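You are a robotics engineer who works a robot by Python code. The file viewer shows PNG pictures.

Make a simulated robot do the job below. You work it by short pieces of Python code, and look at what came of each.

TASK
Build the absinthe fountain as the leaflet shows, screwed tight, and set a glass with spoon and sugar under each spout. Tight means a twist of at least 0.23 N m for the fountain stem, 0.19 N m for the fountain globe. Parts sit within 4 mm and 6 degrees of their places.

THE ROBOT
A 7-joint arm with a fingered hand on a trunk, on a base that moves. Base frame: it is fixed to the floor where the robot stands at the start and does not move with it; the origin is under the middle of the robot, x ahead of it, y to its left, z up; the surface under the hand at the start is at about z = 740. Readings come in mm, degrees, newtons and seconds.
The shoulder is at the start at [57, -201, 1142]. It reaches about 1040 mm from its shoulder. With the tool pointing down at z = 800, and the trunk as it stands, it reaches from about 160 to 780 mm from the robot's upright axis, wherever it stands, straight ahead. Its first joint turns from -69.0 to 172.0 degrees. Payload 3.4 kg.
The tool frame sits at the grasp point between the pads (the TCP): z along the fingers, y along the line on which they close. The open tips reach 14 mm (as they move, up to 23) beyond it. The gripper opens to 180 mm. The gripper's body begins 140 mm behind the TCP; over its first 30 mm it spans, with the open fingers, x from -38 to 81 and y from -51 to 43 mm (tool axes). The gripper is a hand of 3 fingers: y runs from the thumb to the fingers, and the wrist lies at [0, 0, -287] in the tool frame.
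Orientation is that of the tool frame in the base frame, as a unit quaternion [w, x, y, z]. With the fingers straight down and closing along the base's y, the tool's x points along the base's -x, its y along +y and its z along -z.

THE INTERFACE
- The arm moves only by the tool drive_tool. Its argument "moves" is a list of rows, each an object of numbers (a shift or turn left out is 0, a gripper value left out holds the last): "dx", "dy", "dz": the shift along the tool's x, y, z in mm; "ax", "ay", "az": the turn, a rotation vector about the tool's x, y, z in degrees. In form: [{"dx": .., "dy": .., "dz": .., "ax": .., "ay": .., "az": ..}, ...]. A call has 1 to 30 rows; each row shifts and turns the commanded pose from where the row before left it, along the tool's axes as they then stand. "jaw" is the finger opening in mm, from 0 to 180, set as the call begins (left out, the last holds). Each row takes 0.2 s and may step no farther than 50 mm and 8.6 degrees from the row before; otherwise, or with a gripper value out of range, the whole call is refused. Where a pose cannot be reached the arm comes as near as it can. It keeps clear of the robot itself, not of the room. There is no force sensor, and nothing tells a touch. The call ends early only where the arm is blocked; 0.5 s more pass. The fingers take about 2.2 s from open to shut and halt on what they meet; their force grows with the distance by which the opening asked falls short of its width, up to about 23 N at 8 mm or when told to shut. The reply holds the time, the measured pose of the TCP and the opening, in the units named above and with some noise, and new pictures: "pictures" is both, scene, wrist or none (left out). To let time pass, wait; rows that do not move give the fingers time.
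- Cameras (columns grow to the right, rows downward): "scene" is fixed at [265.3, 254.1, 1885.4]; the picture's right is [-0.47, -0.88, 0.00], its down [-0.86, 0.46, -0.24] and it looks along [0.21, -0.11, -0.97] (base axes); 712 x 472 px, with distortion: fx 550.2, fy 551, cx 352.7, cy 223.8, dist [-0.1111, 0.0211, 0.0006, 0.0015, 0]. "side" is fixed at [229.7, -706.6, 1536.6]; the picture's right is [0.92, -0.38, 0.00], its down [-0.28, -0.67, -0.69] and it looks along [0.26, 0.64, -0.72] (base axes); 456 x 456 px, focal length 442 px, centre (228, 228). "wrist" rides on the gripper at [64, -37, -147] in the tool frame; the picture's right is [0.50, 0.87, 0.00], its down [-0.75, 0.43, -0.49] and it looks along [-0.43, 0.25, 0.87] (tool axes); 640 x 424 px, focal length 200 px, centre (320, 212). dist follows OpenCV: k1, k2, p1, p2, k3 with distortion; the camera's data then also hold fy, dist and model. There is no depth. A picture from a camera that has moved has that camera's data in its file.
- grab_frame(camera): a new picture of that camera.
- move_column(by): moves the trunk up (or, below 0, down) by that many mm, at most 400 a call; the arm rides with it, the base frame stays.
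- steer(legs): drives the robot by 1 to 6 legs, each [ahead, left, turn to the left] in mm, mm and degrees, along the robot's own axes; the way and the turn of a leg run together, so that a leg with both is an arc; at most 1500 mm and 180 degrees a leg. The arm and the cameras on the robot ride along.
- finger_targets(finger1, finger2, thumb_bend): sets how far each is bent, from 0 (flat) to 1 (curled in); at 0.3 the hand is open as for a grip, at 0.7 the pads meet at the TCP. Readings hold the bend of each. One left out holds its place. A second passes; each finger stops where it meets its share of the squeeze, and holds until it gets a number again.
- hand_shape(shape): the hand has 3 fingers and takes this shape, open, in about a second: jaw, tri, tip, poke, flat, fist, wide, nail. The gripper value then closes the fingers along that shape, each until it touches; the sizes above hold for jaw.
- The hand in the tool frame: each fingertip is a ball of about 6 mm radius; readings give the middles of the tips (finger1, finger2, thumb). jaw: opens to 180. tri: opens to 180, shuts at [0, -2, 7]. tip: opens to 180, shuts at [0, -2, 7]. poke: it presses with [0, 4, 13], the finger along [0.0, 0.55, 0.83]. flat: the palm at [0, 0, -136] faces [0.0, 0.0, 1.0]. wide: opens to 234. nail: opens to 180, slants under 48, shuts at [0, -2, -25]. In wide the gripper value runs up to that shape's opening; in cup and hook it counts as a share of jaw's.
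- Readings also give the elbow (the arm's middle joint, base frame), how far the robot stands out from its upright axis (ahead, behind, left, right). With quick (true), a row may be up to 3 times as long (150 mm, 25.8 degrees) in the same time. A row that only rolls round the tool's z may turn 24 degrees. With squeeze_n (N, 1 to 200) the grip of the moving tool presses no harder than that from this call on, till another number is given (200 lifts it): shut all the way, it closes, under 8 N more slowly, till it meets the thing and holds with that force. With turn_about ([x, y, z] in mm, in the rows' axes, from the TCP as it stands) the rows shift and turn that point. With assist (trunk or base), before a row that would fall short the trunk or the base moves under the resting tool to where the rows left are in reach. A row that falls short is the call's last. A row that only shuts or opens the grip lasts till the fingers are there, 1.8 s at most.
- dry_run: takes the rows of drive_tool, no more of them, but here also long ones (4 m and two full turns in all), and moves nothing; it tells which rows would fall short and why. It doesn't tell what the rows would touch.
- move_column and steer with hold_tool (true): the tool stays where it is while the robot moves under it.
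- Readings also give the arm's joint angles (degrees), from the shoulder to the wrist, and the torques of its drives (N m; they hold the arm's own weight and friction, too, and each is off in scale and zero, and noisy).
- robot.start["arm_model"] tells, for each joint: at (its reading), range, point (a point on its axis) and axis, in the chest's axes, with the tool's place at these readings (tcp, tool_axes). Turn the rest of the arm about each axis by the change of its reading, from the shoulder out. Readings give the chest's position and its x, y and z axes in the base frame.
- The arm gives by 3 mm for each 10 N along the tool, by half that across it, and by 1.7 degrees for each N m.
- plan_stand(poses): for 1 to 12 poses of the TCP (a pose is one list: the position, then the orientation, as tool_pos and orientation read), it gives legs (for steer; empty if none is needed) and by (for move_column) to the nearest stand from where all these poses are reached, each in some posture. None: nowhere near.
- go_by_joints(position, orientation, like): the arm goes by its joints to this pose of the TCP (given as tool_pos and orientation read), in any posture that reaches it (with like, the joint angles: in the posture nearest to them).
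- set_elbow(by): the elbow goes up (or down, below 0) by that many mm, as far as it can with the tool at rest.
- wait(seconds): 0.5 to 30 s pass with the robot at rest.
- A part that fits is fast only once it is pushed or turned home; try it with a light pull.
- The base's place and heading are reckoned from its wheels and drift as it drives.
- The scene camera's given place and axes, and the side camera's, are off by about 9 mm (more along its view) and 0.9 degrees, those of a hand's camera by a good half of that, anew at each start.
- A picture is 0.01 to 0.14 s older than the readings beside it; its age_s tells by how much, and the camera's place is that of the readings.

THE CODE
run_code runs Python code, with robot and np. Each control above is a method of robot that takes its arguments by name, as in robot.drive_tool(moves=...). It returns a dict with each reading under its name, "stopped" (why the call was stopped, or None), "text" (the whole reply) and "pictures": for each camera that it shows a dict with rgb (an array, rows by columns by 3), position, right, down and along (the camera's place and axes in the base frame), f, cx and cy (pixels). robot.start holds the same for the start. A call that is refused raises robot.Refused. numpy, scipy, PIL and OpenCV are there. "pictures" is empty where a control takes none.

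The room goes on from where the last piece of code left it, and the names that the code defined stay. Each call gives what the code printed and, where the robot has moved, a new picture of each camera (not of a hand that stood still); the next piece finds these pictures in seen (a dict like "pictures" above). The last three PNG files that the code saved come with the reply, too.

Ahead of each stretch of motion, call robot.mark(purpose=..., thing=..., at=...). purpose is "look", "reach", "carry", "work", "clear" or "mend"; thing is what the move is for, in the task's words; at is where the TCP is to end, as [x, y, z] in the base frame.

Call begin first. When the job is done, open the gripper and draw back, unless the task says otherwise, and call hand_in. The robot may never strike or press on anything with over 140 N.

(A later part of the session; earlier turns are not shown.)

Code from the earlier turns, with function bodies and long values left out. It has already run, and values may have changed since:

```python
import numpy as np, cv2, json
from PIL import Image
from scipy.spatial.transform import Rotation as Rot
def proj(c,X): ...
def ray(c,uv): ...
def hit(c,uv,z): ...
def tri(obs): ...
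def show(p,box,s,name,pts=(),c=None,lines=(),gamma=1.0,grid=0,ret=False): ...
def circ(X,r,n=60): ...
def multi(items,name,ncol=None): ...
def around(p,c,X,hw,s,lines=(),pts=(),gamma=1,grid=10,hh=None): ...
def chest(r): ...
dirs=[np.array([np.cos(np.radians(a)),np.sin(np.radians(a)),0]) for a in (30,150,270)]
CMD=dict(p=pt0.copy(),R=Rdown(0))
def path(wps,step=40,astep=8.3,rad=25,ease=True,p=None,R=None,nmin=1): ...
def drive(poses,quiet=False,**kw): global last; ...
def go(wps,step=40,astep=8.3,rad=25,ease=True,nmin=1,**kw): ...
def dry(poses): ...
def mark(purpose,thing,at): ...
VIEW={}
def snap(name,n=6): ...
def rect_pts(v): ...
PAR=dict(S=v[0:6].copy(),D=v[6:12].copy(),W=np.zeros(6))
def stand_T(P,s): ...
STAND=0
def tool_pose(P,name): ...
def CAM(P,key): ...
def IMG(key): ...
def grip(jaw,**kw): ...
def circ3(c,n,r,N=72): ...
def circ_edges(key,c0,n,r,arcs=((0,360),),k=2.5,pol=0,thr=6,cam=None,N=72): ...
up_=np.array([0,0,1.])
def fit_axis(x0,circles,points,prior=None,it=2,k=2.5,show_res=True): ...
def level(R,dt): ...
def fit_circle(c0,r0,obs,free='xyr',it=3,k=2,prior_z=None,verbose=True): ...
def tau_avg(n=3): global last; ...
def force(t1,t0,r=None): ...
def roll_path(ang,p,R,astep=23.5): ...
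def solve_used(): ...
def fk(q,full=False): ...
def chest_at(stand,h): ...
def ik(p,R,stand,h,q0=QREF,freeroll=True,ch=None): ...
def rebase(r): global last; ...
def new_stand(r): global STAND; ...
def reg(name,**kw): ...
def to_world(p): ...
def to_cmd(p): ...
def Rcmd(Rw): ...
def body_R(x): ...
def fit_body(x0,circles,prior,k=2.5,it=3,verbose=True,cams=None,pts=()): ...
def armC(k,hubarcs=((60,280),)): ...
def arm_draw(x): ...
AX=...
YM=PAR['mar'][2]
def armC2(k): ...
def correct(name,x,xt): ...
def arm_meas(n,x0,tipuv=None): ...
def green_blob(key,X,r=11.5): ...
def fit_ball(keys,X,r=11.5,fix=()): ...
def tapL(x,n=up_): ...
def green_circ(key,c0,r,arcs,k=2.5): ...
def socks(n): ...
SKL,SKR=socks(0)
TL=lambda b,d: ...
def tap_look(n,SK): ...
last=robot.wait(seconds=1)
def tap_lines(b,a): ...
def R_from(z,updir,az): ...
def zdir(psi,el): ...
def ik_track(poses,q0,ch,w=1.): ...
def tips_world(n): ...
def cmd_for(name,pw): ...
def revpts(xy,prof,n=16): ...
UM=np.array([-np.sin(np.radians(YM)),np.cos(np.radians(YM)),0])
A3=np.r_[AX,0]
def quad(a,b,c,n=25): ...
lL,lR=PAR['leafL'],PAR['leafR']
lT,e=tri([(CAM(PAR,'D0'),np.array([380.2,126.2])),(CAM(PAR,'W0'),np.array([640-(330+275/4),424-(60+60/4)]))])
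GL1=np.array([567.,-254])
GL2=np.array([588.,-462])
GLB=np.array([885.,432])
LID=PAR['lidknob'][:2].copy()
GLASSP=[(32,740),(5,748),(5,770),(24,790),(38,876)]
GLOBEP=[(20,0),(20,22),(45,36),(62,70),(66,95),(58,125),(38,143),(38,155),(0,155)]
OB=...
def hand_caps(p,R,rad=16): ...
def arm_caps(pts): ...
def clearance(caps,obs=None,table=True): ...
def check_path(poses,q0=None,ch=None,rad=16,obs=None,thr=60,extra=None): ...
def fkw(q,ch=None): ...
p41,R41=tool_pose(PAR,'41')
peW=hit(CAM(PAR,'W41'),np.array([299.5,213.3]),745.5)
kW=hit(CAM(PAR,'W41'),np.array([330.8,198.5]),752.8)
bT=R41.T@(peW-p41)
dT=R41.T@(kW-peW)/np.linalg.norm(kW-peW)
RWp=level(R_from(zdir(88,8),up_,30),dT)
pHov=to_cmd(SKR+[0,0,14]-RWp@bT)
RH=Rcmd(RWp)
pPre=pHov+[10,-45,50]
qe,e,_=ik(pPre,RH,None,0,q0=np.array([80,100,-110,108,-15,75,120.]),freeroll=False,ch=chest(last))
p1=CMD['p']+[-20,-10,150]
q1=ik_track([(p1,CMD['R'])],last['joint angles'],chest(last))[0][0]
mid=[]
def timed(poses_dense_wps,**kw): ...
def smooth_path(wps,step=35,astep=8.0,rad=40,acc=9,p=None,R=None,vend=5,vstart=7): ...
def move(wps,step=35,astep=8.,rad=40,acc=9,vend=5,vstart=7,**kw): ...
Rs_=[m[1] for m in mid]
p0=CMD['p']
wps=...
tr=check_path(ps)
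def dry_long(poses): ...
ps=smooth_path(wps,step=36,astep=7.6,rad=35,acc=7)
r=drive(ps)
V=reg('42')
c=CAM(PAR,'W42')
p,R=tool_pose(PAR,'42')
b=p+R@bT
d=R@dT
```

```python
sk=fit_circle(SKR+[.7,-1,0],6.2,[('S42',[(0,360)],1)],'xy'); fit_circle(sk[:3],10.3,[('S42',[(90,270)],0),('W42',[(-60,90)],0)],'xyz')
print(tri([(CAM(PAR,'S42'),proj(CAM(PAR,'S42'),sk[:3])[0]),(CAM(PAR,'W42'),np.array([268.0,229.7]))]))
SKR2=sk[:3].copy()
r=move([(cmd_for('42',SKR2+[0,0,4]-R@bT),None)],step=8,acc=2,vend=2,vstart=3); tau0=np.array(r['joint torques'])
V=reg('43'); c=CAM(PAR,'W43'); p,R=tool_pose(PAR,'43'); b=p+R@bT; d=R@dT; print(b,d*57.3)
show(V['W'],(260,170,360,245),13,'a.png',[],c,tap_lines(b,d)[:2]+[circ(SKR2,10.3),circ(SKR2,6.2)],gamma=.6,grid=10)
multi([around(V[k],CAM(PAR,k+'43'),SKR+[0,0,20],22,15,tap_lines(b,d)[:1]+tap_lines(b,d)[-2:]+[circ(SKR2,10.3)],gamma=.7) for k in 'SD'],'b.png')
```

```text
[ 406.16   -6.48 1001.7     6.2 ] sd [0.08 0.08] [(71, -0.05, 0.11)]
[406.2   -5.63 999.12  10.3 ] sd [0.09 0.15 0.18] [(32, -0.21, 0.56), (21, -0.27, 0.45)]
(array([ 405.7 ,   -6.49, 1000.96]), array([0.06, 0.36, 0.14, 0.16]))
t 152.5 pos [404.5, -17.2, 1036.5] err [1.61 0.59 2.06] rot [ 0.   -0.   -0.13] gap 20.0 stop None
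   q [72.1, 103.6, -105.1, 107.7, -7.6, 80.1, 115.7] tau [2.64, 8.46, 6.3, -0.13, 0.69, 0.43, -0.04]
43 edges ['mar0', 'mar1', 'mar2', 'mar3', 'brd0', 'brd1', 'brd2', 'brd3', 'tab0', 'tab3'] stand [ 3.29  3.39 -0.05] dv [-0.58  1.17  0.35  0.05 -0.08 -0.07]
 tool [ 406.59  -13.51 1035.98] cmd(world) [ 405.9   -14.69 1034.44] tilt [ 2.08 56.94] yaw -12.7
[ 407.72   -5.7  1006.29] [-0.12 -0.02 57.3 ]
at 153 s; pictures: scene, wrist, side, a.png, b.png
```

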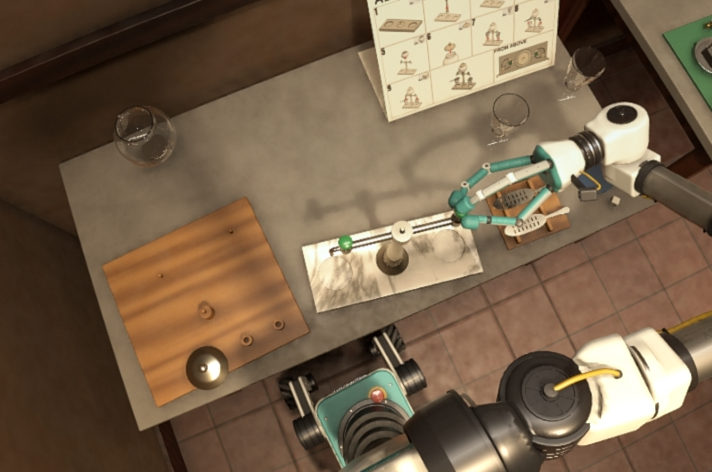

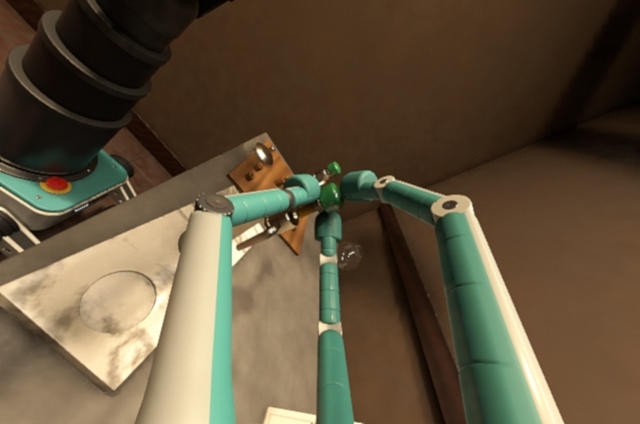

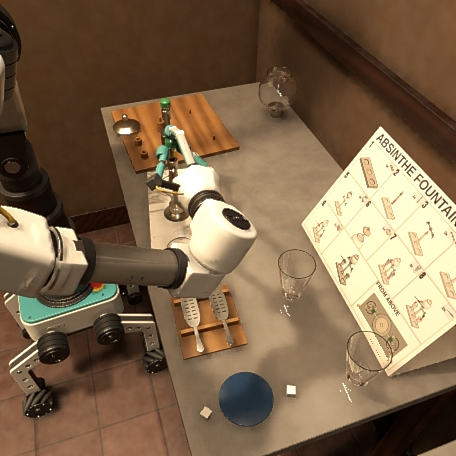

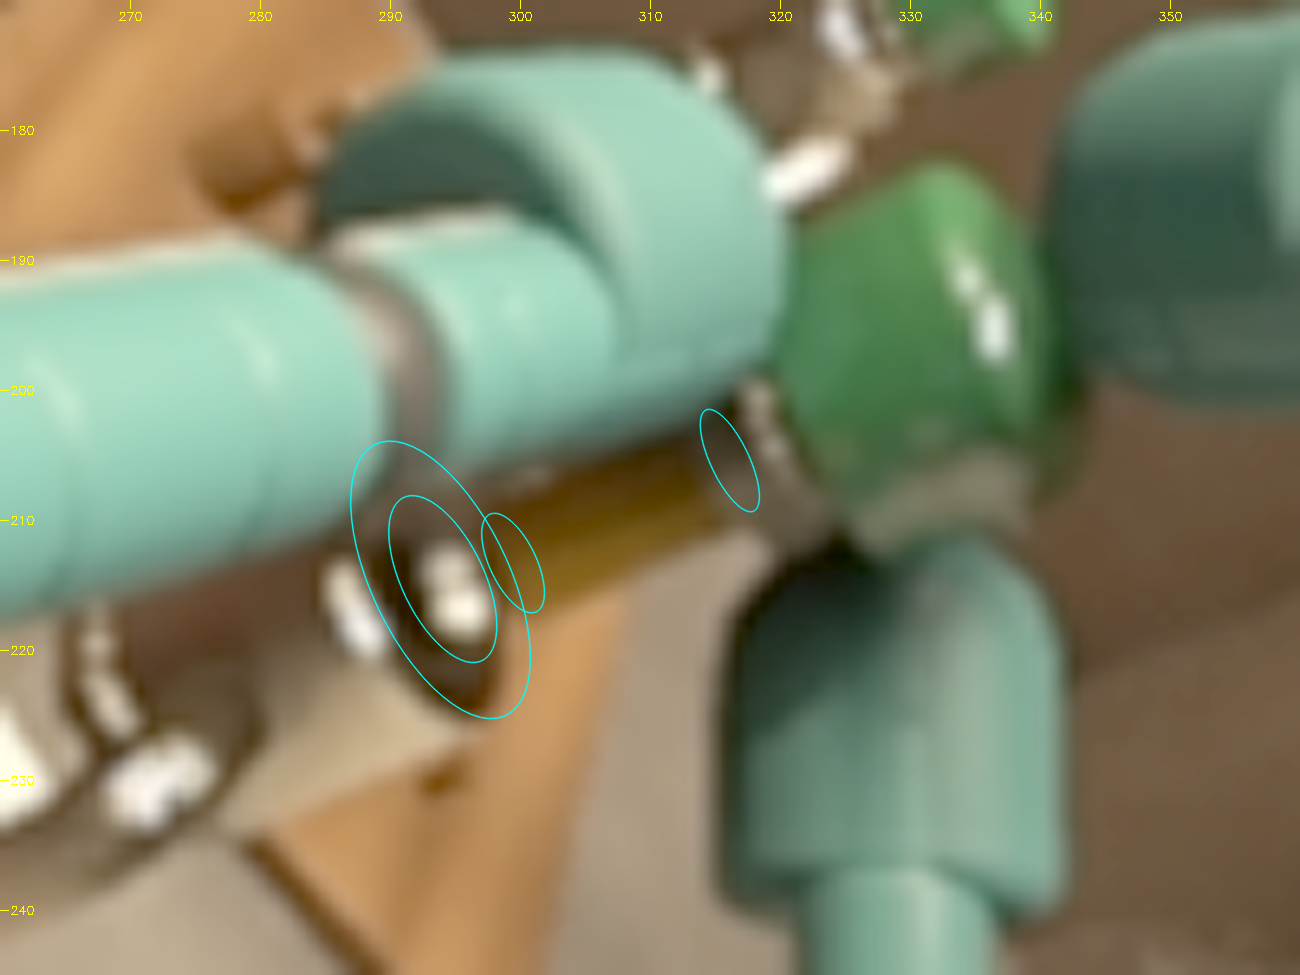

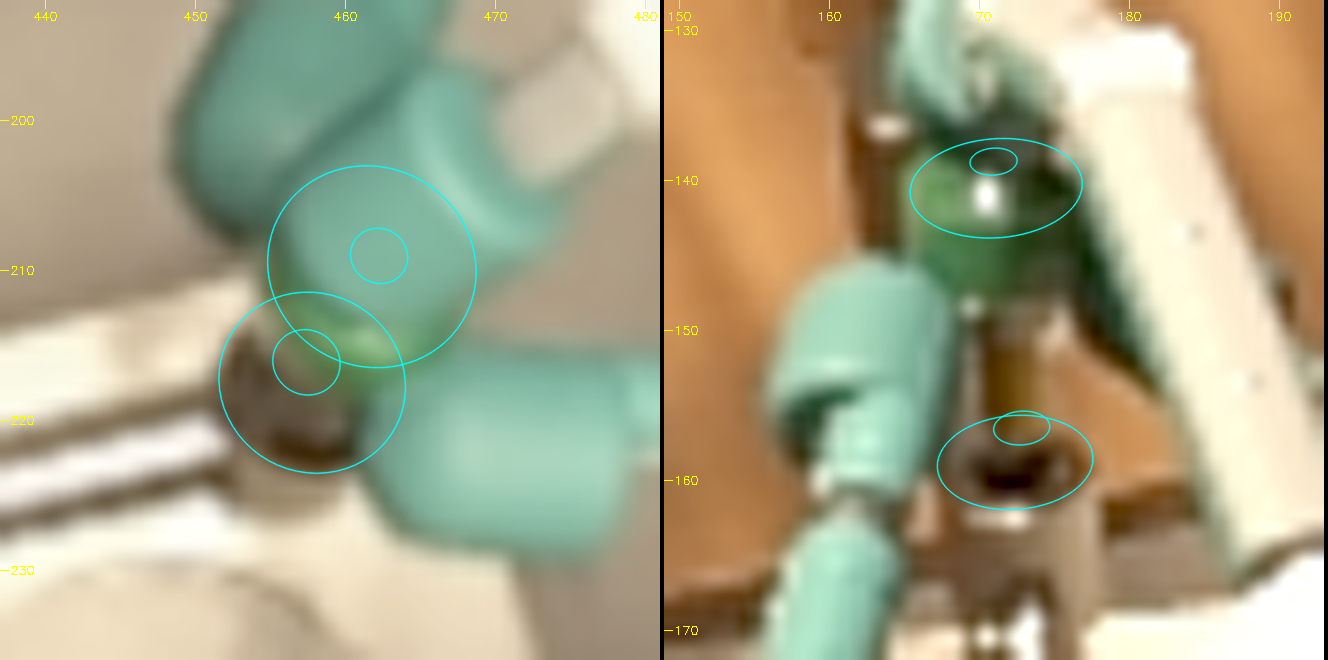

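```python
cd=CAM(PAR,'D43'); cw=CAM(PAR,'W43'); cs=CAM(PAR,'S43')
print(np.round(V['D']['f32'][149:157,167:178,0]-V['D']['f32'][149:157,167:178,2]))
for nm,uv,P0 in(('peg',(299.5,213.3),b),('knob',(330.6,198.3),b+d*31)):
    v=ray(cw,np.array(uv)); t0=(P0-cw['t'])@v
    for dt_ in(-4,-2,0,2): X=cw['t']+v*(t0+dt_); print(nm,dt_,X,proj(cd,X)[0],proj(cs,X)[0])
multi([show(V['D'],(160,134,184,166),26,None,grid=5,gamma=.6,ret=True),show(V['S'],(446,200,474,228),26,None,grid=5,gamma=.8,ret=True)],'a.png')
```

```text
[[-18.  -0.  19.  28.  33.  38.  47.  54.  55.  42.  22.]
 [-19.  -1.  20.  32.  40.  49.  59.  69.  72.  62.  40.]
 [-17.   2.  24.  38.  48.  59.  70.  80.  87.  83.  68.]
 [-14.   7.  29.  43.  54.  67.  77.  86.  96.  99.  93.]
 [-11.  12.  34.  46.  56.  72.  82.  89.  98. 107. 109.]
 [ -6.  18.  36.  48.  56.  73.  84.  91.  98. 108. 115.]
 [ -2.  21.  38.  47.  54.  72.  84.  88.  95. 106. 116.]
 [  3.  24.  38.  44.  52.  65.  74.  77.  84.  97. 113.]]
peg -4 [ 406.12   -8.94 1008.  ] [172.51 156.93] [459.81 215.83]
peg -2 [ 406.92   -7.32 1007.15] [172.68 156.73] [458.62 215.99]
peg 0 [ 407.72   -5.7  1006.29] [172.85 156.53] [457.43 216.15]
peg 2 [ 408.52   -4.08 1005.44] [173.02 156.33] [456.25 216.31]
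knob -4 [ 405.85   -8.88 1039.14] [171.   143.85] [463.47 210.75]
knob -2 [ 406.7    -7.15 1038.6 ] [171.17 143.49] [462.2  210.87]
knob 0 [ 407.55   -5.42 1038.07] [171.34 143.14] [460.93 210.98]
knob 2 [ 408.4    -3.69 1037.53] [171.51 142.79] [459.66 211.1 ]
at 153 s; pictures: a.png
```

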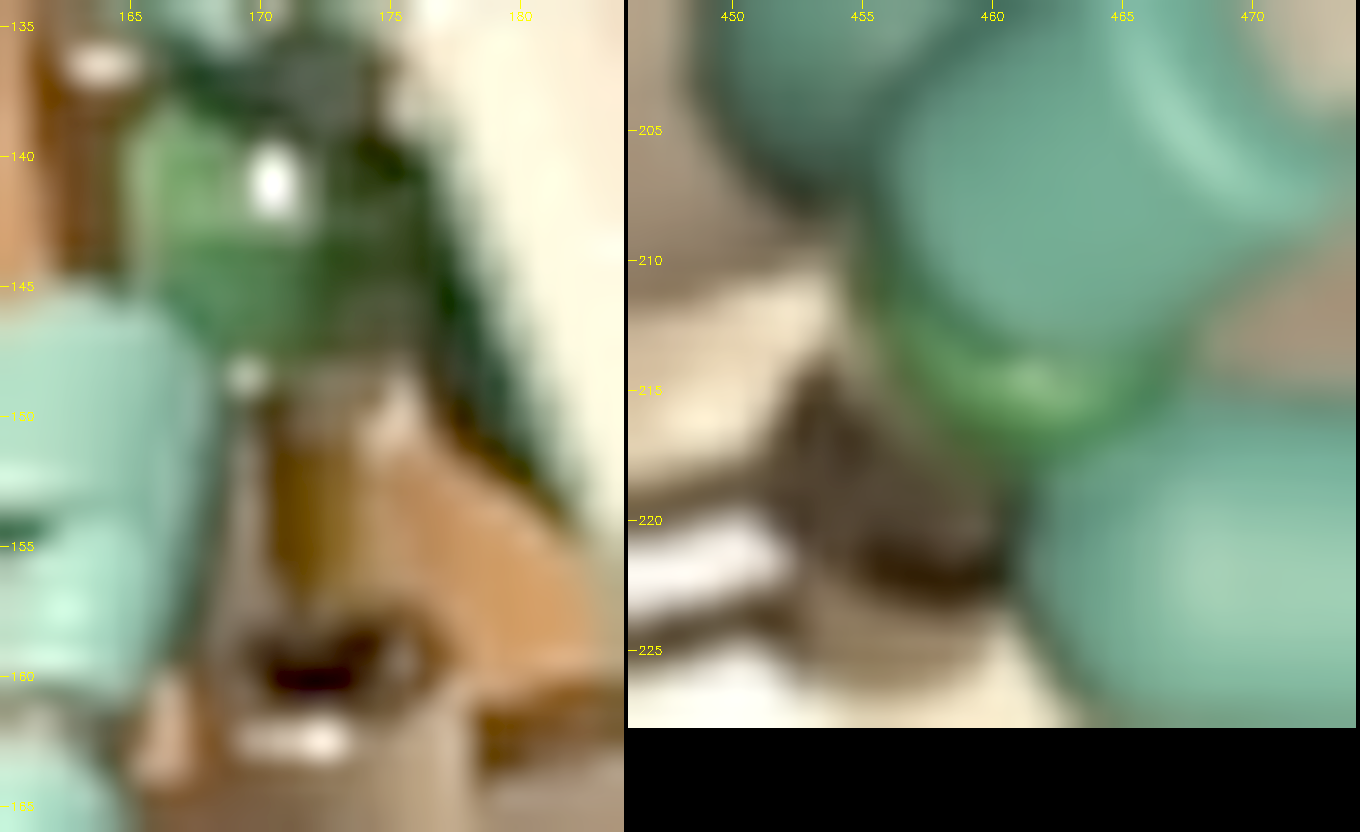

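```python
p=CMD['p']+[-1.0,.5,0]
r=go([(p+[0,0,-3],None),(p+[0,0,-13],None)],step=3,rad=0); print(force(r['joint torques'],tau0))
def look43(n):
    V=reg(n); c=CAM(PAR,'W'+n); p,R=tool_pose(PAR,n); b=p+R@bT; d=R@dT; print(b,d*57.3)
    multi([show(V['W'],(275,170,355,240),11,None,[],c,[circ(SKR2-[0,0,1],10.3)],gamma=.6,grid=10,ret=True),show(V['D'],(158,134,188,170),20,None,grid=5,gamma=.6,ret=True)],'a.png')
look43('44')
```

```text
t 154.1 pos [403.1, -16.9, 1023.7] err [1.21 0.39 2.26] rot [ 0.   -0.   -0.13] gap 20.0 stop None
   q [71.2, 102.9, -106.2, 107.1, -7.5, 79.8, 113.7] tau [2.89, 8.53, 6.57, -0.13, 0.61, 0.59, -0.07]
[ 0.62  0.28 -0.14]
44 edges ['mar0', 'mar1', 'mar2', 'mar3', 'brd0', 'brd1', 'brd2', 'brd3', 'tab0', 'tab3'] stand [ 3.25  3.48 -0.06] dv [-0.95  1.19  0.02  0.05 -0.11 -0.01]
 tool [ 405.64  -13.2  1022.98] cmd(world) [ 404.83  -14.13 1021.44] tilt [ 2.11 56.94] yaw -12.7
[406.76  -5.4  993.29] [-0.1   0.01 57.3 ]
at 154 s; pictures: scene, wrist, side, a.png
```

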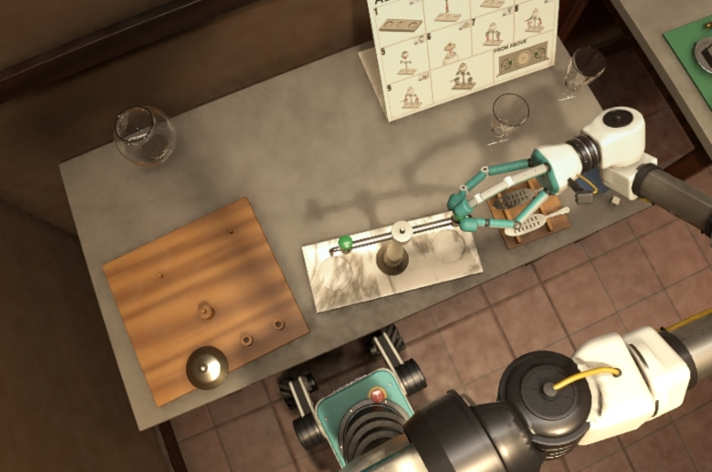

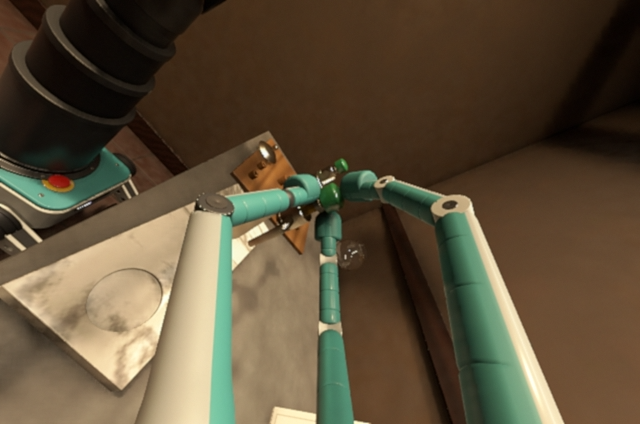

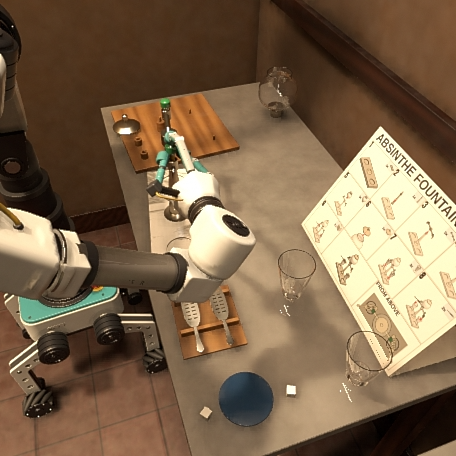

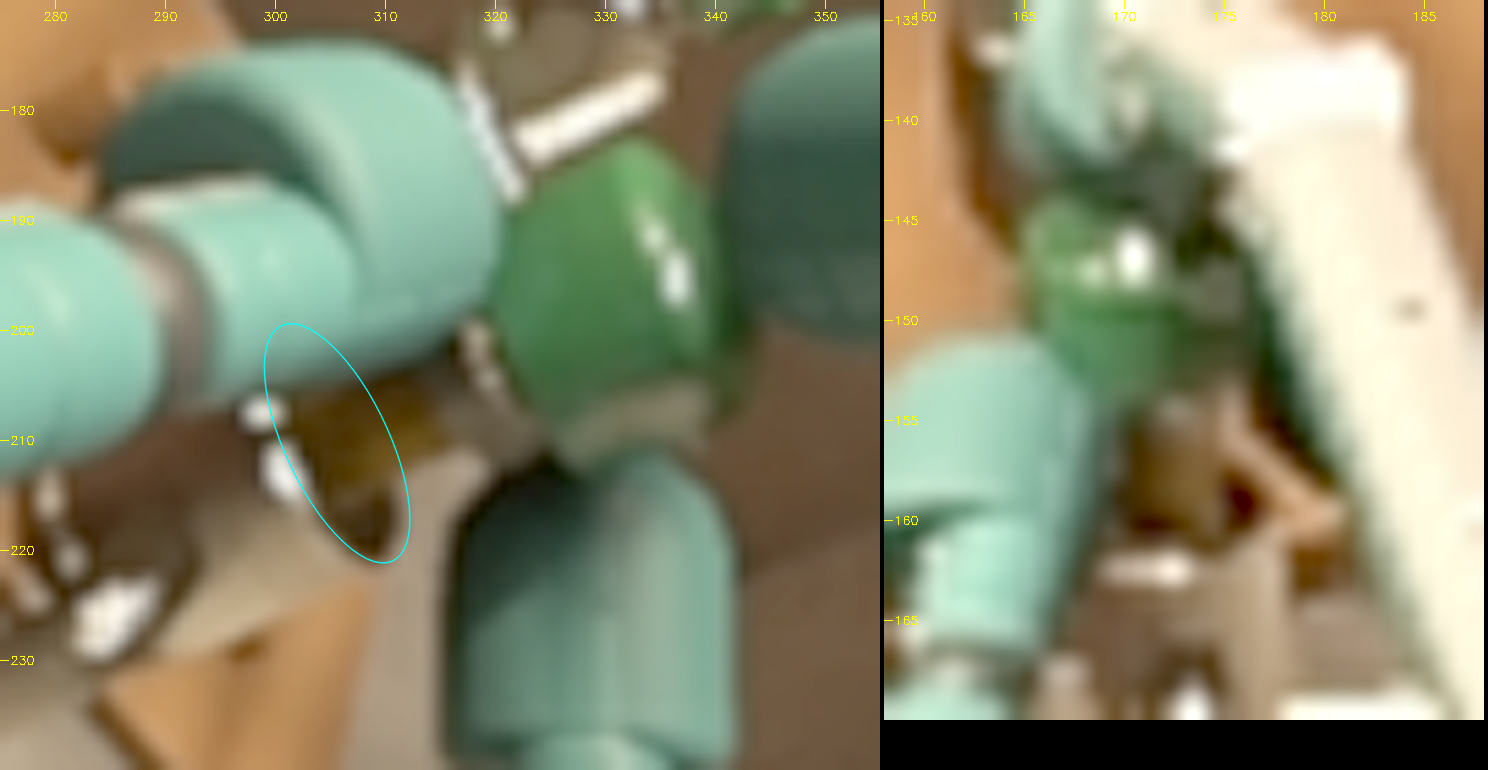

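```python
r=go([(CMD['p']+[0,0,-10.5],None)],step=2.5); print(force(r['joint torques'],tau0))
look43('45')
```

```text
t 155.5 pos [402.3, -16.2, 1012.5] err [0.41 1.09 1.56] rot [ 0.   -0.   -0.13] gap 19.8 stop None
   q [70.5, 102.2, -107.0, 106.4, -7.3, 79.6, 112.1] tau [2.69, 7.82, 5.94, -0.84, 0.57, 0.57, -0.02]
[0.8  1.21 0.15]
45 edges ['mar0', 'mar1', 'mar2', 'mar3', 'brd0', 'brd1', 'brd2', 'brd3', 'tab0', 'tab3'] stand [ 3.23  3.54 -0.06] dv [-0.3   0.71  0.36  0.05 -0.12 -0.03]
 tool [ 404.7   -13.32 1012.43] cmd(world) [ 404.79  -14.08 1010.94] tilt [ 2.12 56.94] yaw -12.7
[405.86  -5.51 982.75] [-0.15 -0.01 57.3 ]
at 155 s; pictures: scene, wrist, side, a.png
```

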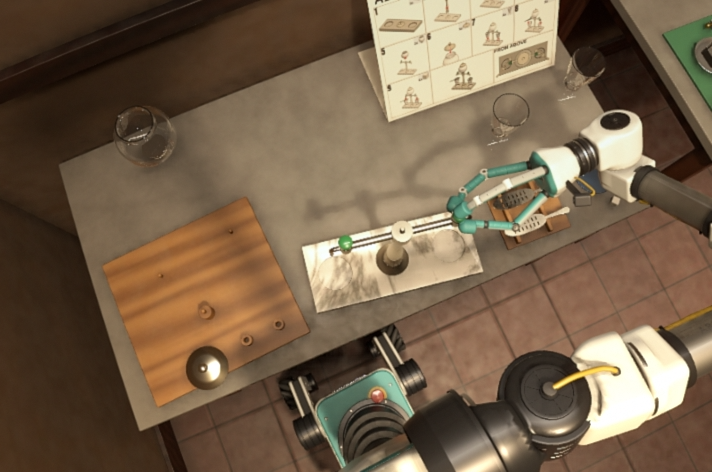

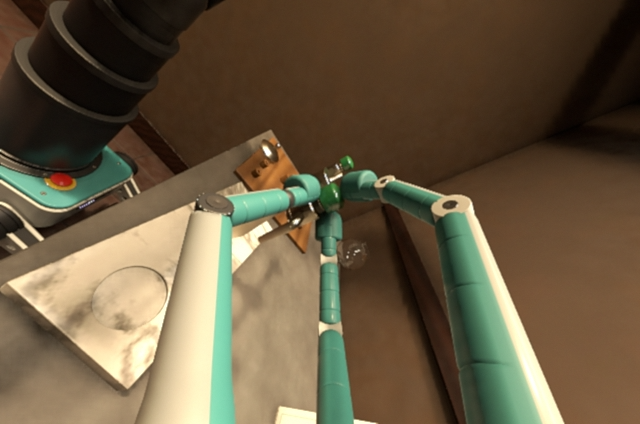

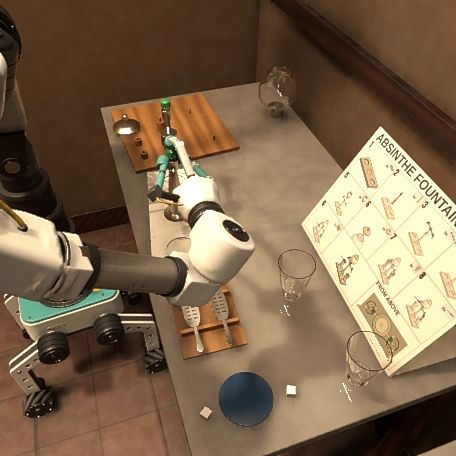

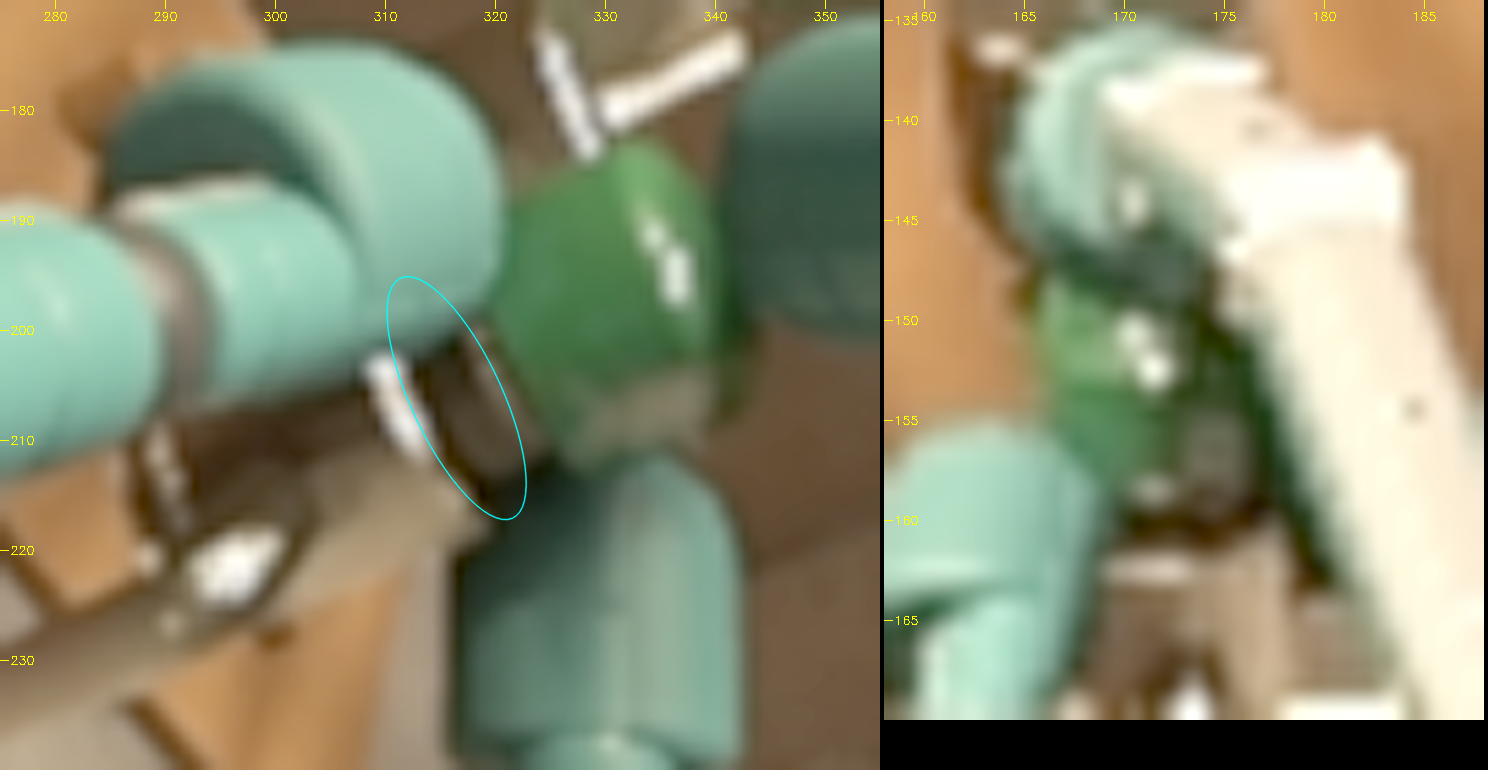

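```python
import inspect
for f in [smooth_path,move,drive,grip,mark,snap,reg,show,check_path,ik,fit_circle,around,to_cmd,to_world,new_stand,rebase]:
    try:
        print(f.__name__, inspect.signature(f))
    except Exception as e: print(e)
print(CMD['p'], np.round(CMD['R'],3))
print({k:(v if not isinstance(v,dict) else '...') for k,v in last.items() if k not in('text','pictures')})
print(OB.keys())
```

```text
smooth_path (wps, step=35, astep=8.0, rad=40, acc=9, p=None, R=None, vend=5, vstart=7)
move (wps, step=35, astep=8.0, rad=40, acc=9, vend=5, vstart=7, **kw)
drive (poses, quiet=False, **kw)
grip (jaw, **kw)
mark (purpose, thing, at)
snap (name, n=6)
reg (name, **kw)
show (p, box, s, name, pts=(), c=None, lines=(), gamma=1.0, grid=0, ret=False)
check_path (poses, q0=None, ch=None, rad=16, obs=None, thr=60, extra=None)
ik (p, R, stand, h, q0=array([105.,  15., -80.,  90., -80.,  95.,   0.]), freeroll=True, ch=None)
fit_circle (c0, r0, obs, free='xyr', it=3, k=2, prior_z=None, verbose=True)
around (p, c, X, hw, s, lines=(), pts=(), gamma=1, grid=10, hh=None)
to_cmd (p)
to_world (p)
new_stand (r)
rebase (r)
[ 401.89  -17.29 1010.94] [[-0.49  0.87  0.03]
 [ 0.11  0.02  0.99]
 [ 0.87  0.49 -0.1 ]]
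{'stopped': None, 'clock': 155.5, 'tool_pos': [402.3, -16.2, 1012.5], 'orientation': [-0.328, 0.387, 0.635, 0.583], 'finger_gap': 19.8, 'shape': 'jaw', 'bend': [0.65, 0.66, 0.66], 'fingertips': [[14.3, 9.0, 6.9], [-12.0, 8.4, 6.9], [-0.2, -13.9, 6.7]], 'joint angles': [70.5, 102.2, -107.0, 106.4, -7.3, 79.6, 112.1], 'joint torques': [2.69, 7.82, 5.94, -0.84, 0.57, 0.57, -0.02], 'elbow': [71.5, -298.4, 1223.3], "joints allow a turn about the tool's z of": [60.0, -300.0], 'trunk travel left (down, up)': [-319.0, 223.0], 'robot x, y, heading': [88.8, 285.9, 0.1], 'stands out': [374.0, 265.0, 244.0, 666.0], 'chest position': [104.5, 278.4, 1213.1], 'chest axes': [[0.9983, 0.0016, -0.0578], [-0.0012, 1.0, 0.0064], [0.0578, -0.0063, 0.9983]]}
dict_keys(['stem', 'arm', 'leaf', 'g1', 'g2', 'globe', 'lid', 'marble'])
at 155 s; pictures: none, as the robot has not moved
```

```python
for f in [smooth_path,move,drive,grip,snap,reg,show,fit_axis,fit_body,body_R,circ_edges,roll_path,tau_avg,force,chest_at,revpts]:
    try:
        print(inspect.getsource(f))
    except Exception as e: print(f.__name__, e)
print(GLOBEP, GLASSP)
snap('46')
Image.fromarray(IMG['S46'].astype(np.uint8)).save('a.png') if isinstance(IMG['S46'],np.ndarray) else print(type(IMG['S46']))
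```

```text
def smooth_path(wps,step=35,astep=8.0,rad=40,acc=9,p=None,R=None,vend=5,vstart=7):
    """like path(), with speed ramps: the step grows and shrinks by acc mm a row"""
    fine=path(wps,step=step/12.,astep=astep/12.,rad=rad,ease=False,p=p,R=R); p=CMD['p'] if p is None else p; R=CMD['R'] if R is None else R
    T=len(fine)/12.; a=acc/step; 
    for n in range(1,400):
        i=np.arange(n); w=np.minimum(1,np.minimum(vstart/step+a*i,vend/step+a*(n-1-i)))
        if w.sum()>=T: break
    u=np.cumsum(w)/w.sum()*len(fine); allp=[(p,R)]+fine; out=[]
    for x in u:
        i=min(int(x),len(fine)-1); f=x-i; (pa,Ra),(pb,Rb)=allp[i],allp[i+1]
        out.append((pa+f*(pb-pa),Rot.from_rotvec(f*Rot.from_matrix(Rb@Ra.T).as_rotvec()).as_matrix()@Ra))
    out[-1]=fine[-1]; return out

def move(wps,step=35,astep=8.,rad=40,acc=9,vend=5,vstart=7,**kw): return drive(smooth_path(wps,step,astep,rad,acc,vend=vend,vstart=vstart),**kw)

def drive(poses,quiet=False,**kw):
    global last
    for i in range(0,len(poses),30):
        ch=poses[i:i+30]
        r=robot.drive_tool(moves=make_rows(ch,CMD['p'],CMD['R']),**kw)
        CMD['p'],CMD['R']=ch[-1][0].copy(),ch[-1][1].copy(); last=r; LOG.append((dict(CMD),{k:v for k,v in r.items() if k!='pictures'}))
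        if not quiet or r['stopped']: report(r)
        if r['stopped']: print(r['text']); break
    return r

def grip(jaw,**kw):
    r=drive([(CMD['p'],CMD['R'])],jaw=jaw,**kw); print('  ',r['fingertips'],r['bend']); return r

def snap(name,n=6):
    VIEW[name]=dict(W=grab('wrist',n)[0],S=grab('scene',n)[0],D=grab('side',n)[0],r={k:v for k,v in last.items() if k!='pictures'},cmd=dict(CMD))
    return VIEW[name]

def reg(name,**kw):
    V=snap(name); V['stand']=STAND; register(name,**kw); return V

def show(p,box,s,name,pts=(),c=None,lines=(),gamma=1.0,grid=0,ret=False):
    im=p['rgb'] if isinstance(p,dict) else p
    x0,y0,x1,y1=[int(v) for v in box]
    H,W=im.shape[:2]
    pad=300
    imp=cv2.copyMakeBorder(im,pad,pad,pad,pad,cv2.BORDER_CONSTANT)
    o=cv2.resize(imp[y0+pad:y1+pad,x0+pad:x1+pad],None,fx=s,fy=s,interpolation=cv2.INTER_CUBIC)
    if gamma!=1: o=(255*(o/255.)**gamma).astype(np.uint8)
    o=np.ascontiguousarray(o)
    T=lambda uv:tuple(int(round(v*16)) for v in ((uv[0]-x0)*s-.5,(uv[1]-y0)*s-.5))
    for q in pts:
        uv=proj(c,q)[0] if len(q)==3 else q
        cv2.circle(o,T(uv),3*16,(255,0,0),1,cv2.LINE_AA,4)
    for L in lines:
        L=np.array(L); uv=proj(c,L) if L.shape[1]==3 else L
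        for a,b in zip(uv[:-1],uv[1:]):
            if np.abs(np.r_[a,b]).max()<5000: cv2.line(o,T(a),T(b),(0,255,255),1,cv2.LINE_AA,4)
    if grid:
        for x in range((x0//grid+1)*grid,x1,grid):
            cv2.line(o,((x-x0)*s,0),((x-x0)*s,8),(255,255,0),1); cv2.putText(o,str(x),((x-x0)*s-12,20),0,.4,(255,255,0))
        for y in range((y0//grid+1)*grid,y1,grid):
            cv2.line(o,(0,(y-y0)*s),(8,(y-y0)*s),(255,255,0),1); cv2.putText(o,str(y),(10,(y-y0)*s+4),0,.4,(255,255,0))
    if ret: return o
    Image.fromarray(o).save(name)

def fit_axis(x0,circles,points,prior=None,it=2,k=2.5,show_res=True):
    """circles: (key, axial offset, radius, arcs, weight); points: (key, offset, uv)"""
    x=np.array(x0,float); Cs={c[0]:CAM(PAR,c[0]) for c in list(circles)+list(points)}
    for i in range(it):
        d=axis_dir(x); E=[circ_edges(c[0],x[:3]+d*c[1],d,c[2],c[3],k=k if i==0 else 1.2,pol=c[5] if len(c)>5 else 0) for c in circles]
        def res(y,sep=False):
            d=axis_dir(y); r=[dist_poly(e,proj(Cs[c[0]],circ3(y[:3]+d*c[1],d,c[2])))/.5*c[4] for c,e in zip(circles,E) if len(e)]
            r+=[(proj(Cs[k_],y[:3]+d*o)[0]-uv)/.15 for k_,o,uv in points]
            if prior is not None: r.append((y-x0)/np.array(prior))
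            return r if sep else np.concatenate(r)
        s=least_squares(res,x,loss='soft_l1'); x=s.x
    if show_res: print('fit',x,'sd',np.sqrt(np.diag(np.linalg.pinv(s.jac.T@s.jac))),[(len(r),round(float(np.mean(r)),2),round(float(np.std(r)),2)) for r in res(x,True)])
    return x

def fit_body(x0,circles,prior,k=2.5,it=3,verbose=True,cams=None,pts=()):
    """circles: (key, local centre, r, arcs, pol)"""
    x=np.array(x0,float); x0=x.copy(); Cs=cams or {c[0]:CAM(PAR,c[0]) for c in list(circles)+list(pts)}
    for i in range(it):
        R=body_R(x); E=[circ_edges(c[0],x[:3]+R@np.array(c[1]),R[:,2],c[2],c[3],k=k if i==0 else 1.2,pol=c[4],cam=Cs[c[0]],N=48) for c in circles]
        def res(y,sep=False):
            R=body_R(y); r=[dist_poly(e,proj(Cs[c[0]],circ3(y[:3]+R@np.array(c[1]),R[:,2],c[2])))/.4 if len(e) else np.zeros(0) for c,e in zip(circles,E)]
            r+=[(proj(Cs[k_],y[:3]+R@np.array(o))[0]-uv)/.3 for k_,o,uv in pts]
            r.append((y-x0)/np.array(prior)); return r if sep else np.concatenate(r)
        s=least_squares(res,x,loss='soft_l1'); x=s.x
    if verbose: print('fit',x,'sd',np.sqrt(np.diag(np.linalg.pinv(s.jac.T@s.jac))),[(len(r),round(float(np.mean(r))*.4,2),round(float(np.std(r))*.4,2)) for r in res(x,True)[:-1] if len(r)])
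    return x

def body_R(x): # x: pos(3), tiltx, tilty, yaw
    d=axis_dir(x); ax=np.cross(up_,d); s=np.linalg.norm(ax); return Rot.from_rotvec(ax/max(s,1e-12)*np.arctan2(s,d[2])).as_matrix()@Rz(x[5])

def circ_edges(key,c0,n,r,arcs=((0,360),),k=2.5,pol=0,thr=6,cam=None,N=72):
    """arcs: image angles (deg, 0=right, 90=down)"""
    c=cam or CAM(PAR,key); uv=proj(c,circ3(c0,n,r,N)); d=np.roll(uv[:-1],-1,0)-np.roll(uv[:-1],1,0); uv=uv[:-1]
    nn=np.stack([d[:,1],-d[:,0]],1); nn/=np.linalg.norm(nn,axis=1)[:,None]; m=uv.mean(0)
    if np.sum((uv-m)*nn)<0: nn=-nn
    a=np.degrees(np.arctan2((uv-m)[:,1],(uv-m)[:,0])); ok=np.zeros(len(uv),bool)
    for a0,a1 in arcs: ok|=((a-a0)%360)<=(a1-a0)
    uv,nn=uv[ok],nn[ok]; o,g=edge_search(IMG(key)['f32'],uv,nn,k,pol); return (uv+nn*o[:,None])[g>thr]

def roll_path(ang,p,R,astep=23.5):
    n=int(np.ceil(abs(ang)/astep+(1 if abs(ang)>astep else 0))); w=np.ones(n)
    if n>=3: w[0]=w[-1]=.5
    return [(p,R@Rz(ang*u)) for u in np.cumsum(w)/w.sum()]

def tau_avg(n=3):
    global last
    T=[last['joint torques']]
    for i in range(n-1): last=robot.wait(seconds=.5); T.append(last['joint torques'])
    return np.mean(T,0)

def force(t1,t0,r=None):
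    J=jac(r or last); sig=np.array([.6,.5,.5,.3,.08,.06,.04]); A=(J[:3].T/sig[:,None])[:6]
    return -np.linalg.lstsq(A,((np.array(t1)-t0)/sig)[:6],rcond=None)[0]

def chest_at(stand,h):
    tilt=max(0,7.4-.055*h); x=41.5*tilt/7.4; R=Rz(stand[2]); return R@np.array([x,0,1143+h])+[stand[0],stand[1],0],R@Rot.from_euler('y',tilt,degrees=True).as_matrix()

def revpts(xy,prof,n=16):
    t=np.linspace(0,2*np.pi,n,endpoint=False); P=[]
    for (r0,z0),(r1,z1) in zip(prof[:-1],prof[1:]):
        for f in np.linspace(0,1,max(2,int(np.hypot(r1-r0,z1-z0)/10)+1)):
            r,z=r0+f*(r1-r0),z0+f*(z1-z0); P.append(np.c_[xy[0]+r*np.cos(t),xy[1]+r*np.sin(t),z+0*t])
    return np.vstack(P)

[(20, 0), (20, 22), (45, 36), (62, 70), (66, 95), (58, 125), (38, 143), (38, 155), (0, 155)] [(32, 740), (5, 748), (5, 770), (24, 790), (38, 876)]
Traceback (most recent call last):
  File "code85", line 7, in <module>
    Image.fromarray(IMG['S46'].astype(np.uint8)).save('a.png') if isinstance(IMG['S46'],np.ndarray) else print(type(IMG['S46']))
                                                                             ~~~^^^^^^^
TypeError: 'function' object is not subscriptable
at 155 s; pictures: none, as the robot has not moved
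```

```python
V=VIEW['46']; V['stand']=STAND
show(V['S'],(0,0,712,472),2,'a.png',grid=50); show(V['D'],(0,0,456,456),2,'b.png',grid=50); show(V['W'],(0,0,640,424),2,'c.png',grid=50)
```

```text
at 155 s; pictures: a.png, b.png, c.png
```

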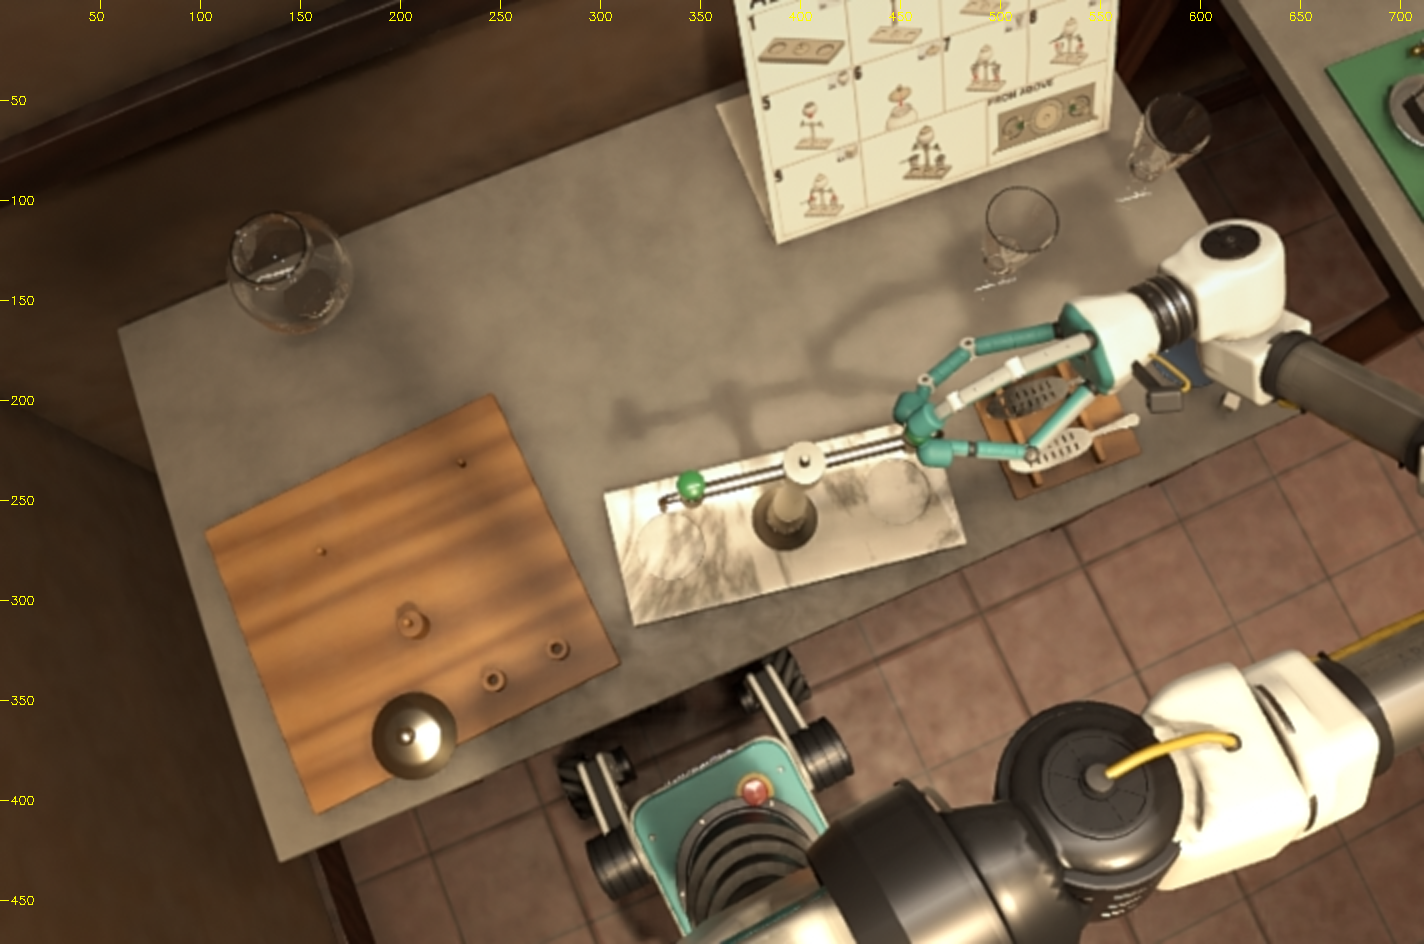

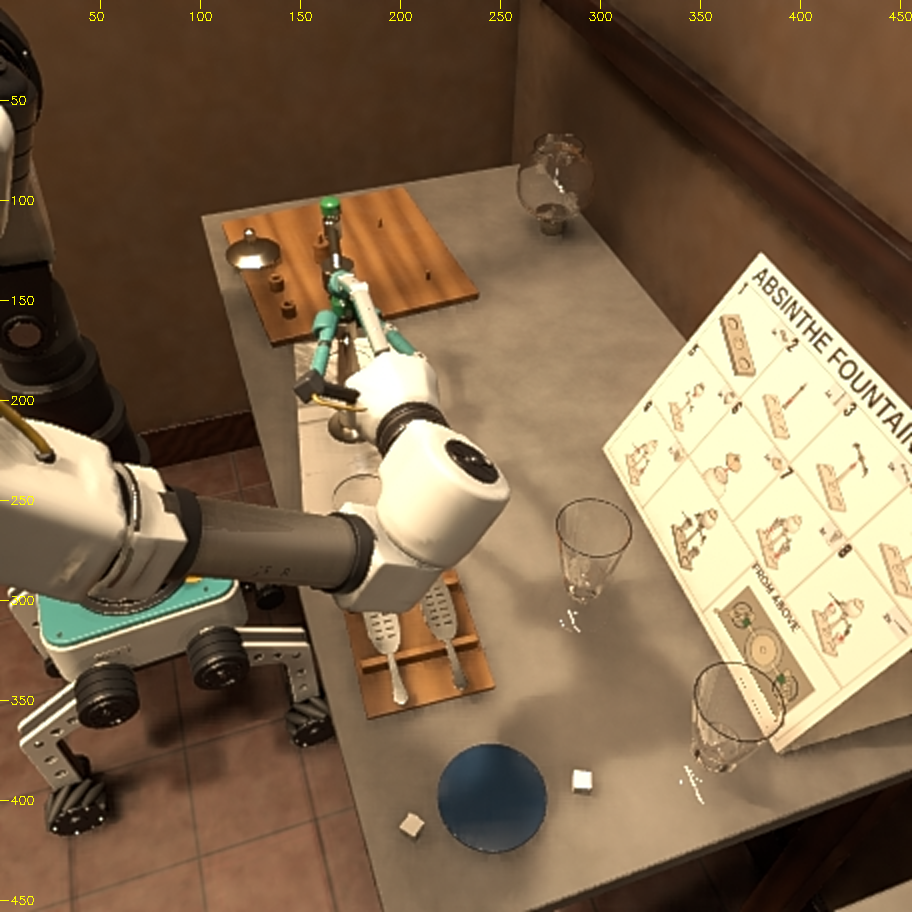

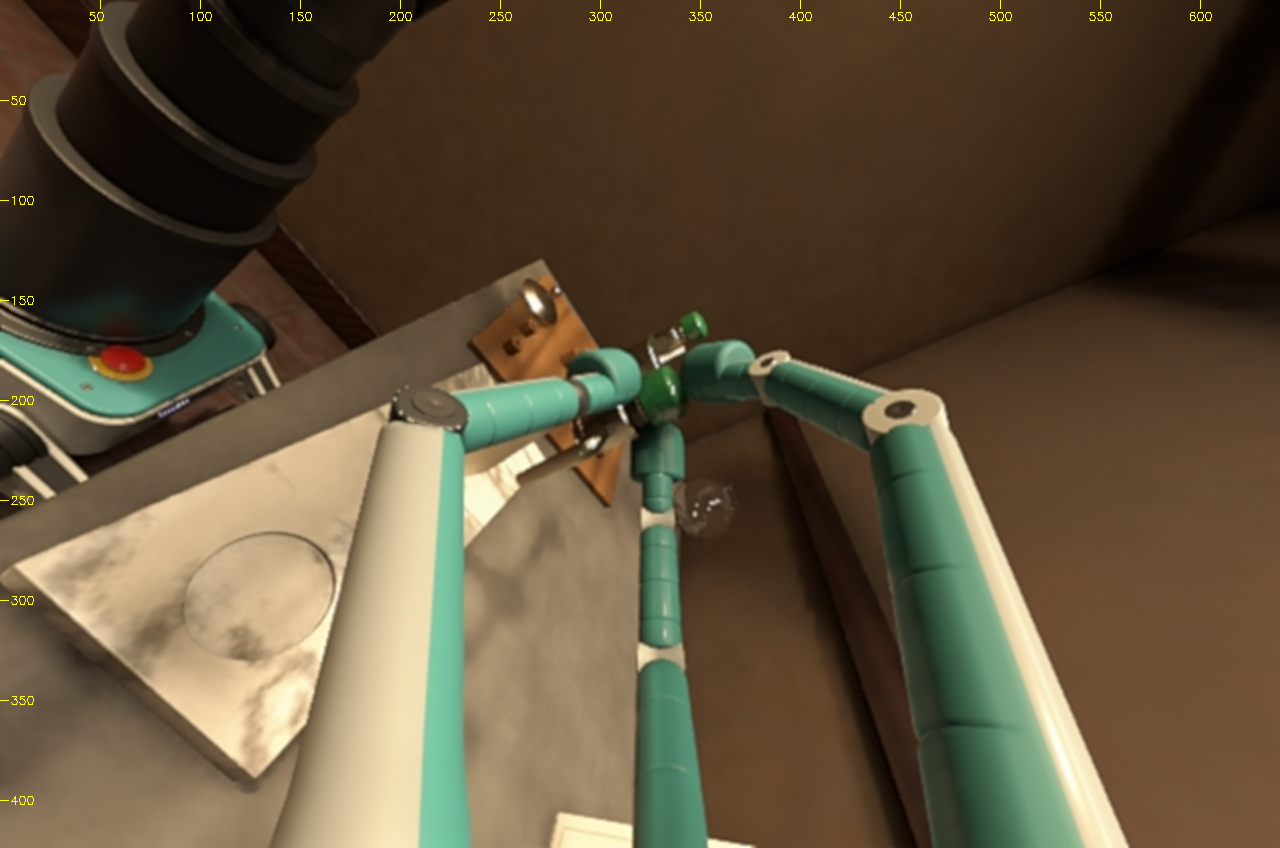

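```python
p0,R0=CMD['p'].copy(),CMD['R'].copy()
p1=p0-R0[:,2]*45
mark('clear','right tap',p1)
ps=[(p0,R0)]*2+smooth_path([(p1,None)],step=14,acc=5,vstart=4,vend=6)
r=drive(ps,jaw=38)
reg('47')
V=VIEW['47']
ims=[]
for k,hw,s in(('W',40,7),('S',20,14),('D',20,14)):
    c=CAM(PAR,k+'47'); X=np.r_[SKR2[:2],1008]
    ims.append(around(V[k],c,X,hw,s,lines=[circ3(np.r_[SKR2[:2],1001],up_,9)],gamma=.8))
multi(ims,'a.png')
```

```text
t 158.3 pos [400.6, -61.2, 1018.1] err [0.17 0.82 2.42] rot [-0.11 -0.11 -0.15] gap 39.1 stop None
   q [69.5, 102.4, -105.4, 99.6, -7.0, 86.7, 111.8] tau [2.78, 9.43, 6.49, -1.43, 0.75, 0.43, -0.02]
47 edges ['mar0', 'mar1', 'mar2', 'brd0', 'brd1', 'brd2', 'brd3', 'rack3', 'tab0', 'tab2', 'tab3'] stand [ 3.22  3.57 -0.06] dv [-0.2   0.33  0.85  0.03 -0.11  0.01]
 tool [ 402.95  -57.84 1017.98] cmd(world) [ 403.27  -58.79 1015.68] tilt [ 2.13 56.93] yaw -12.8
at 158 s; pictures: scene, wrist, side, a.png
```

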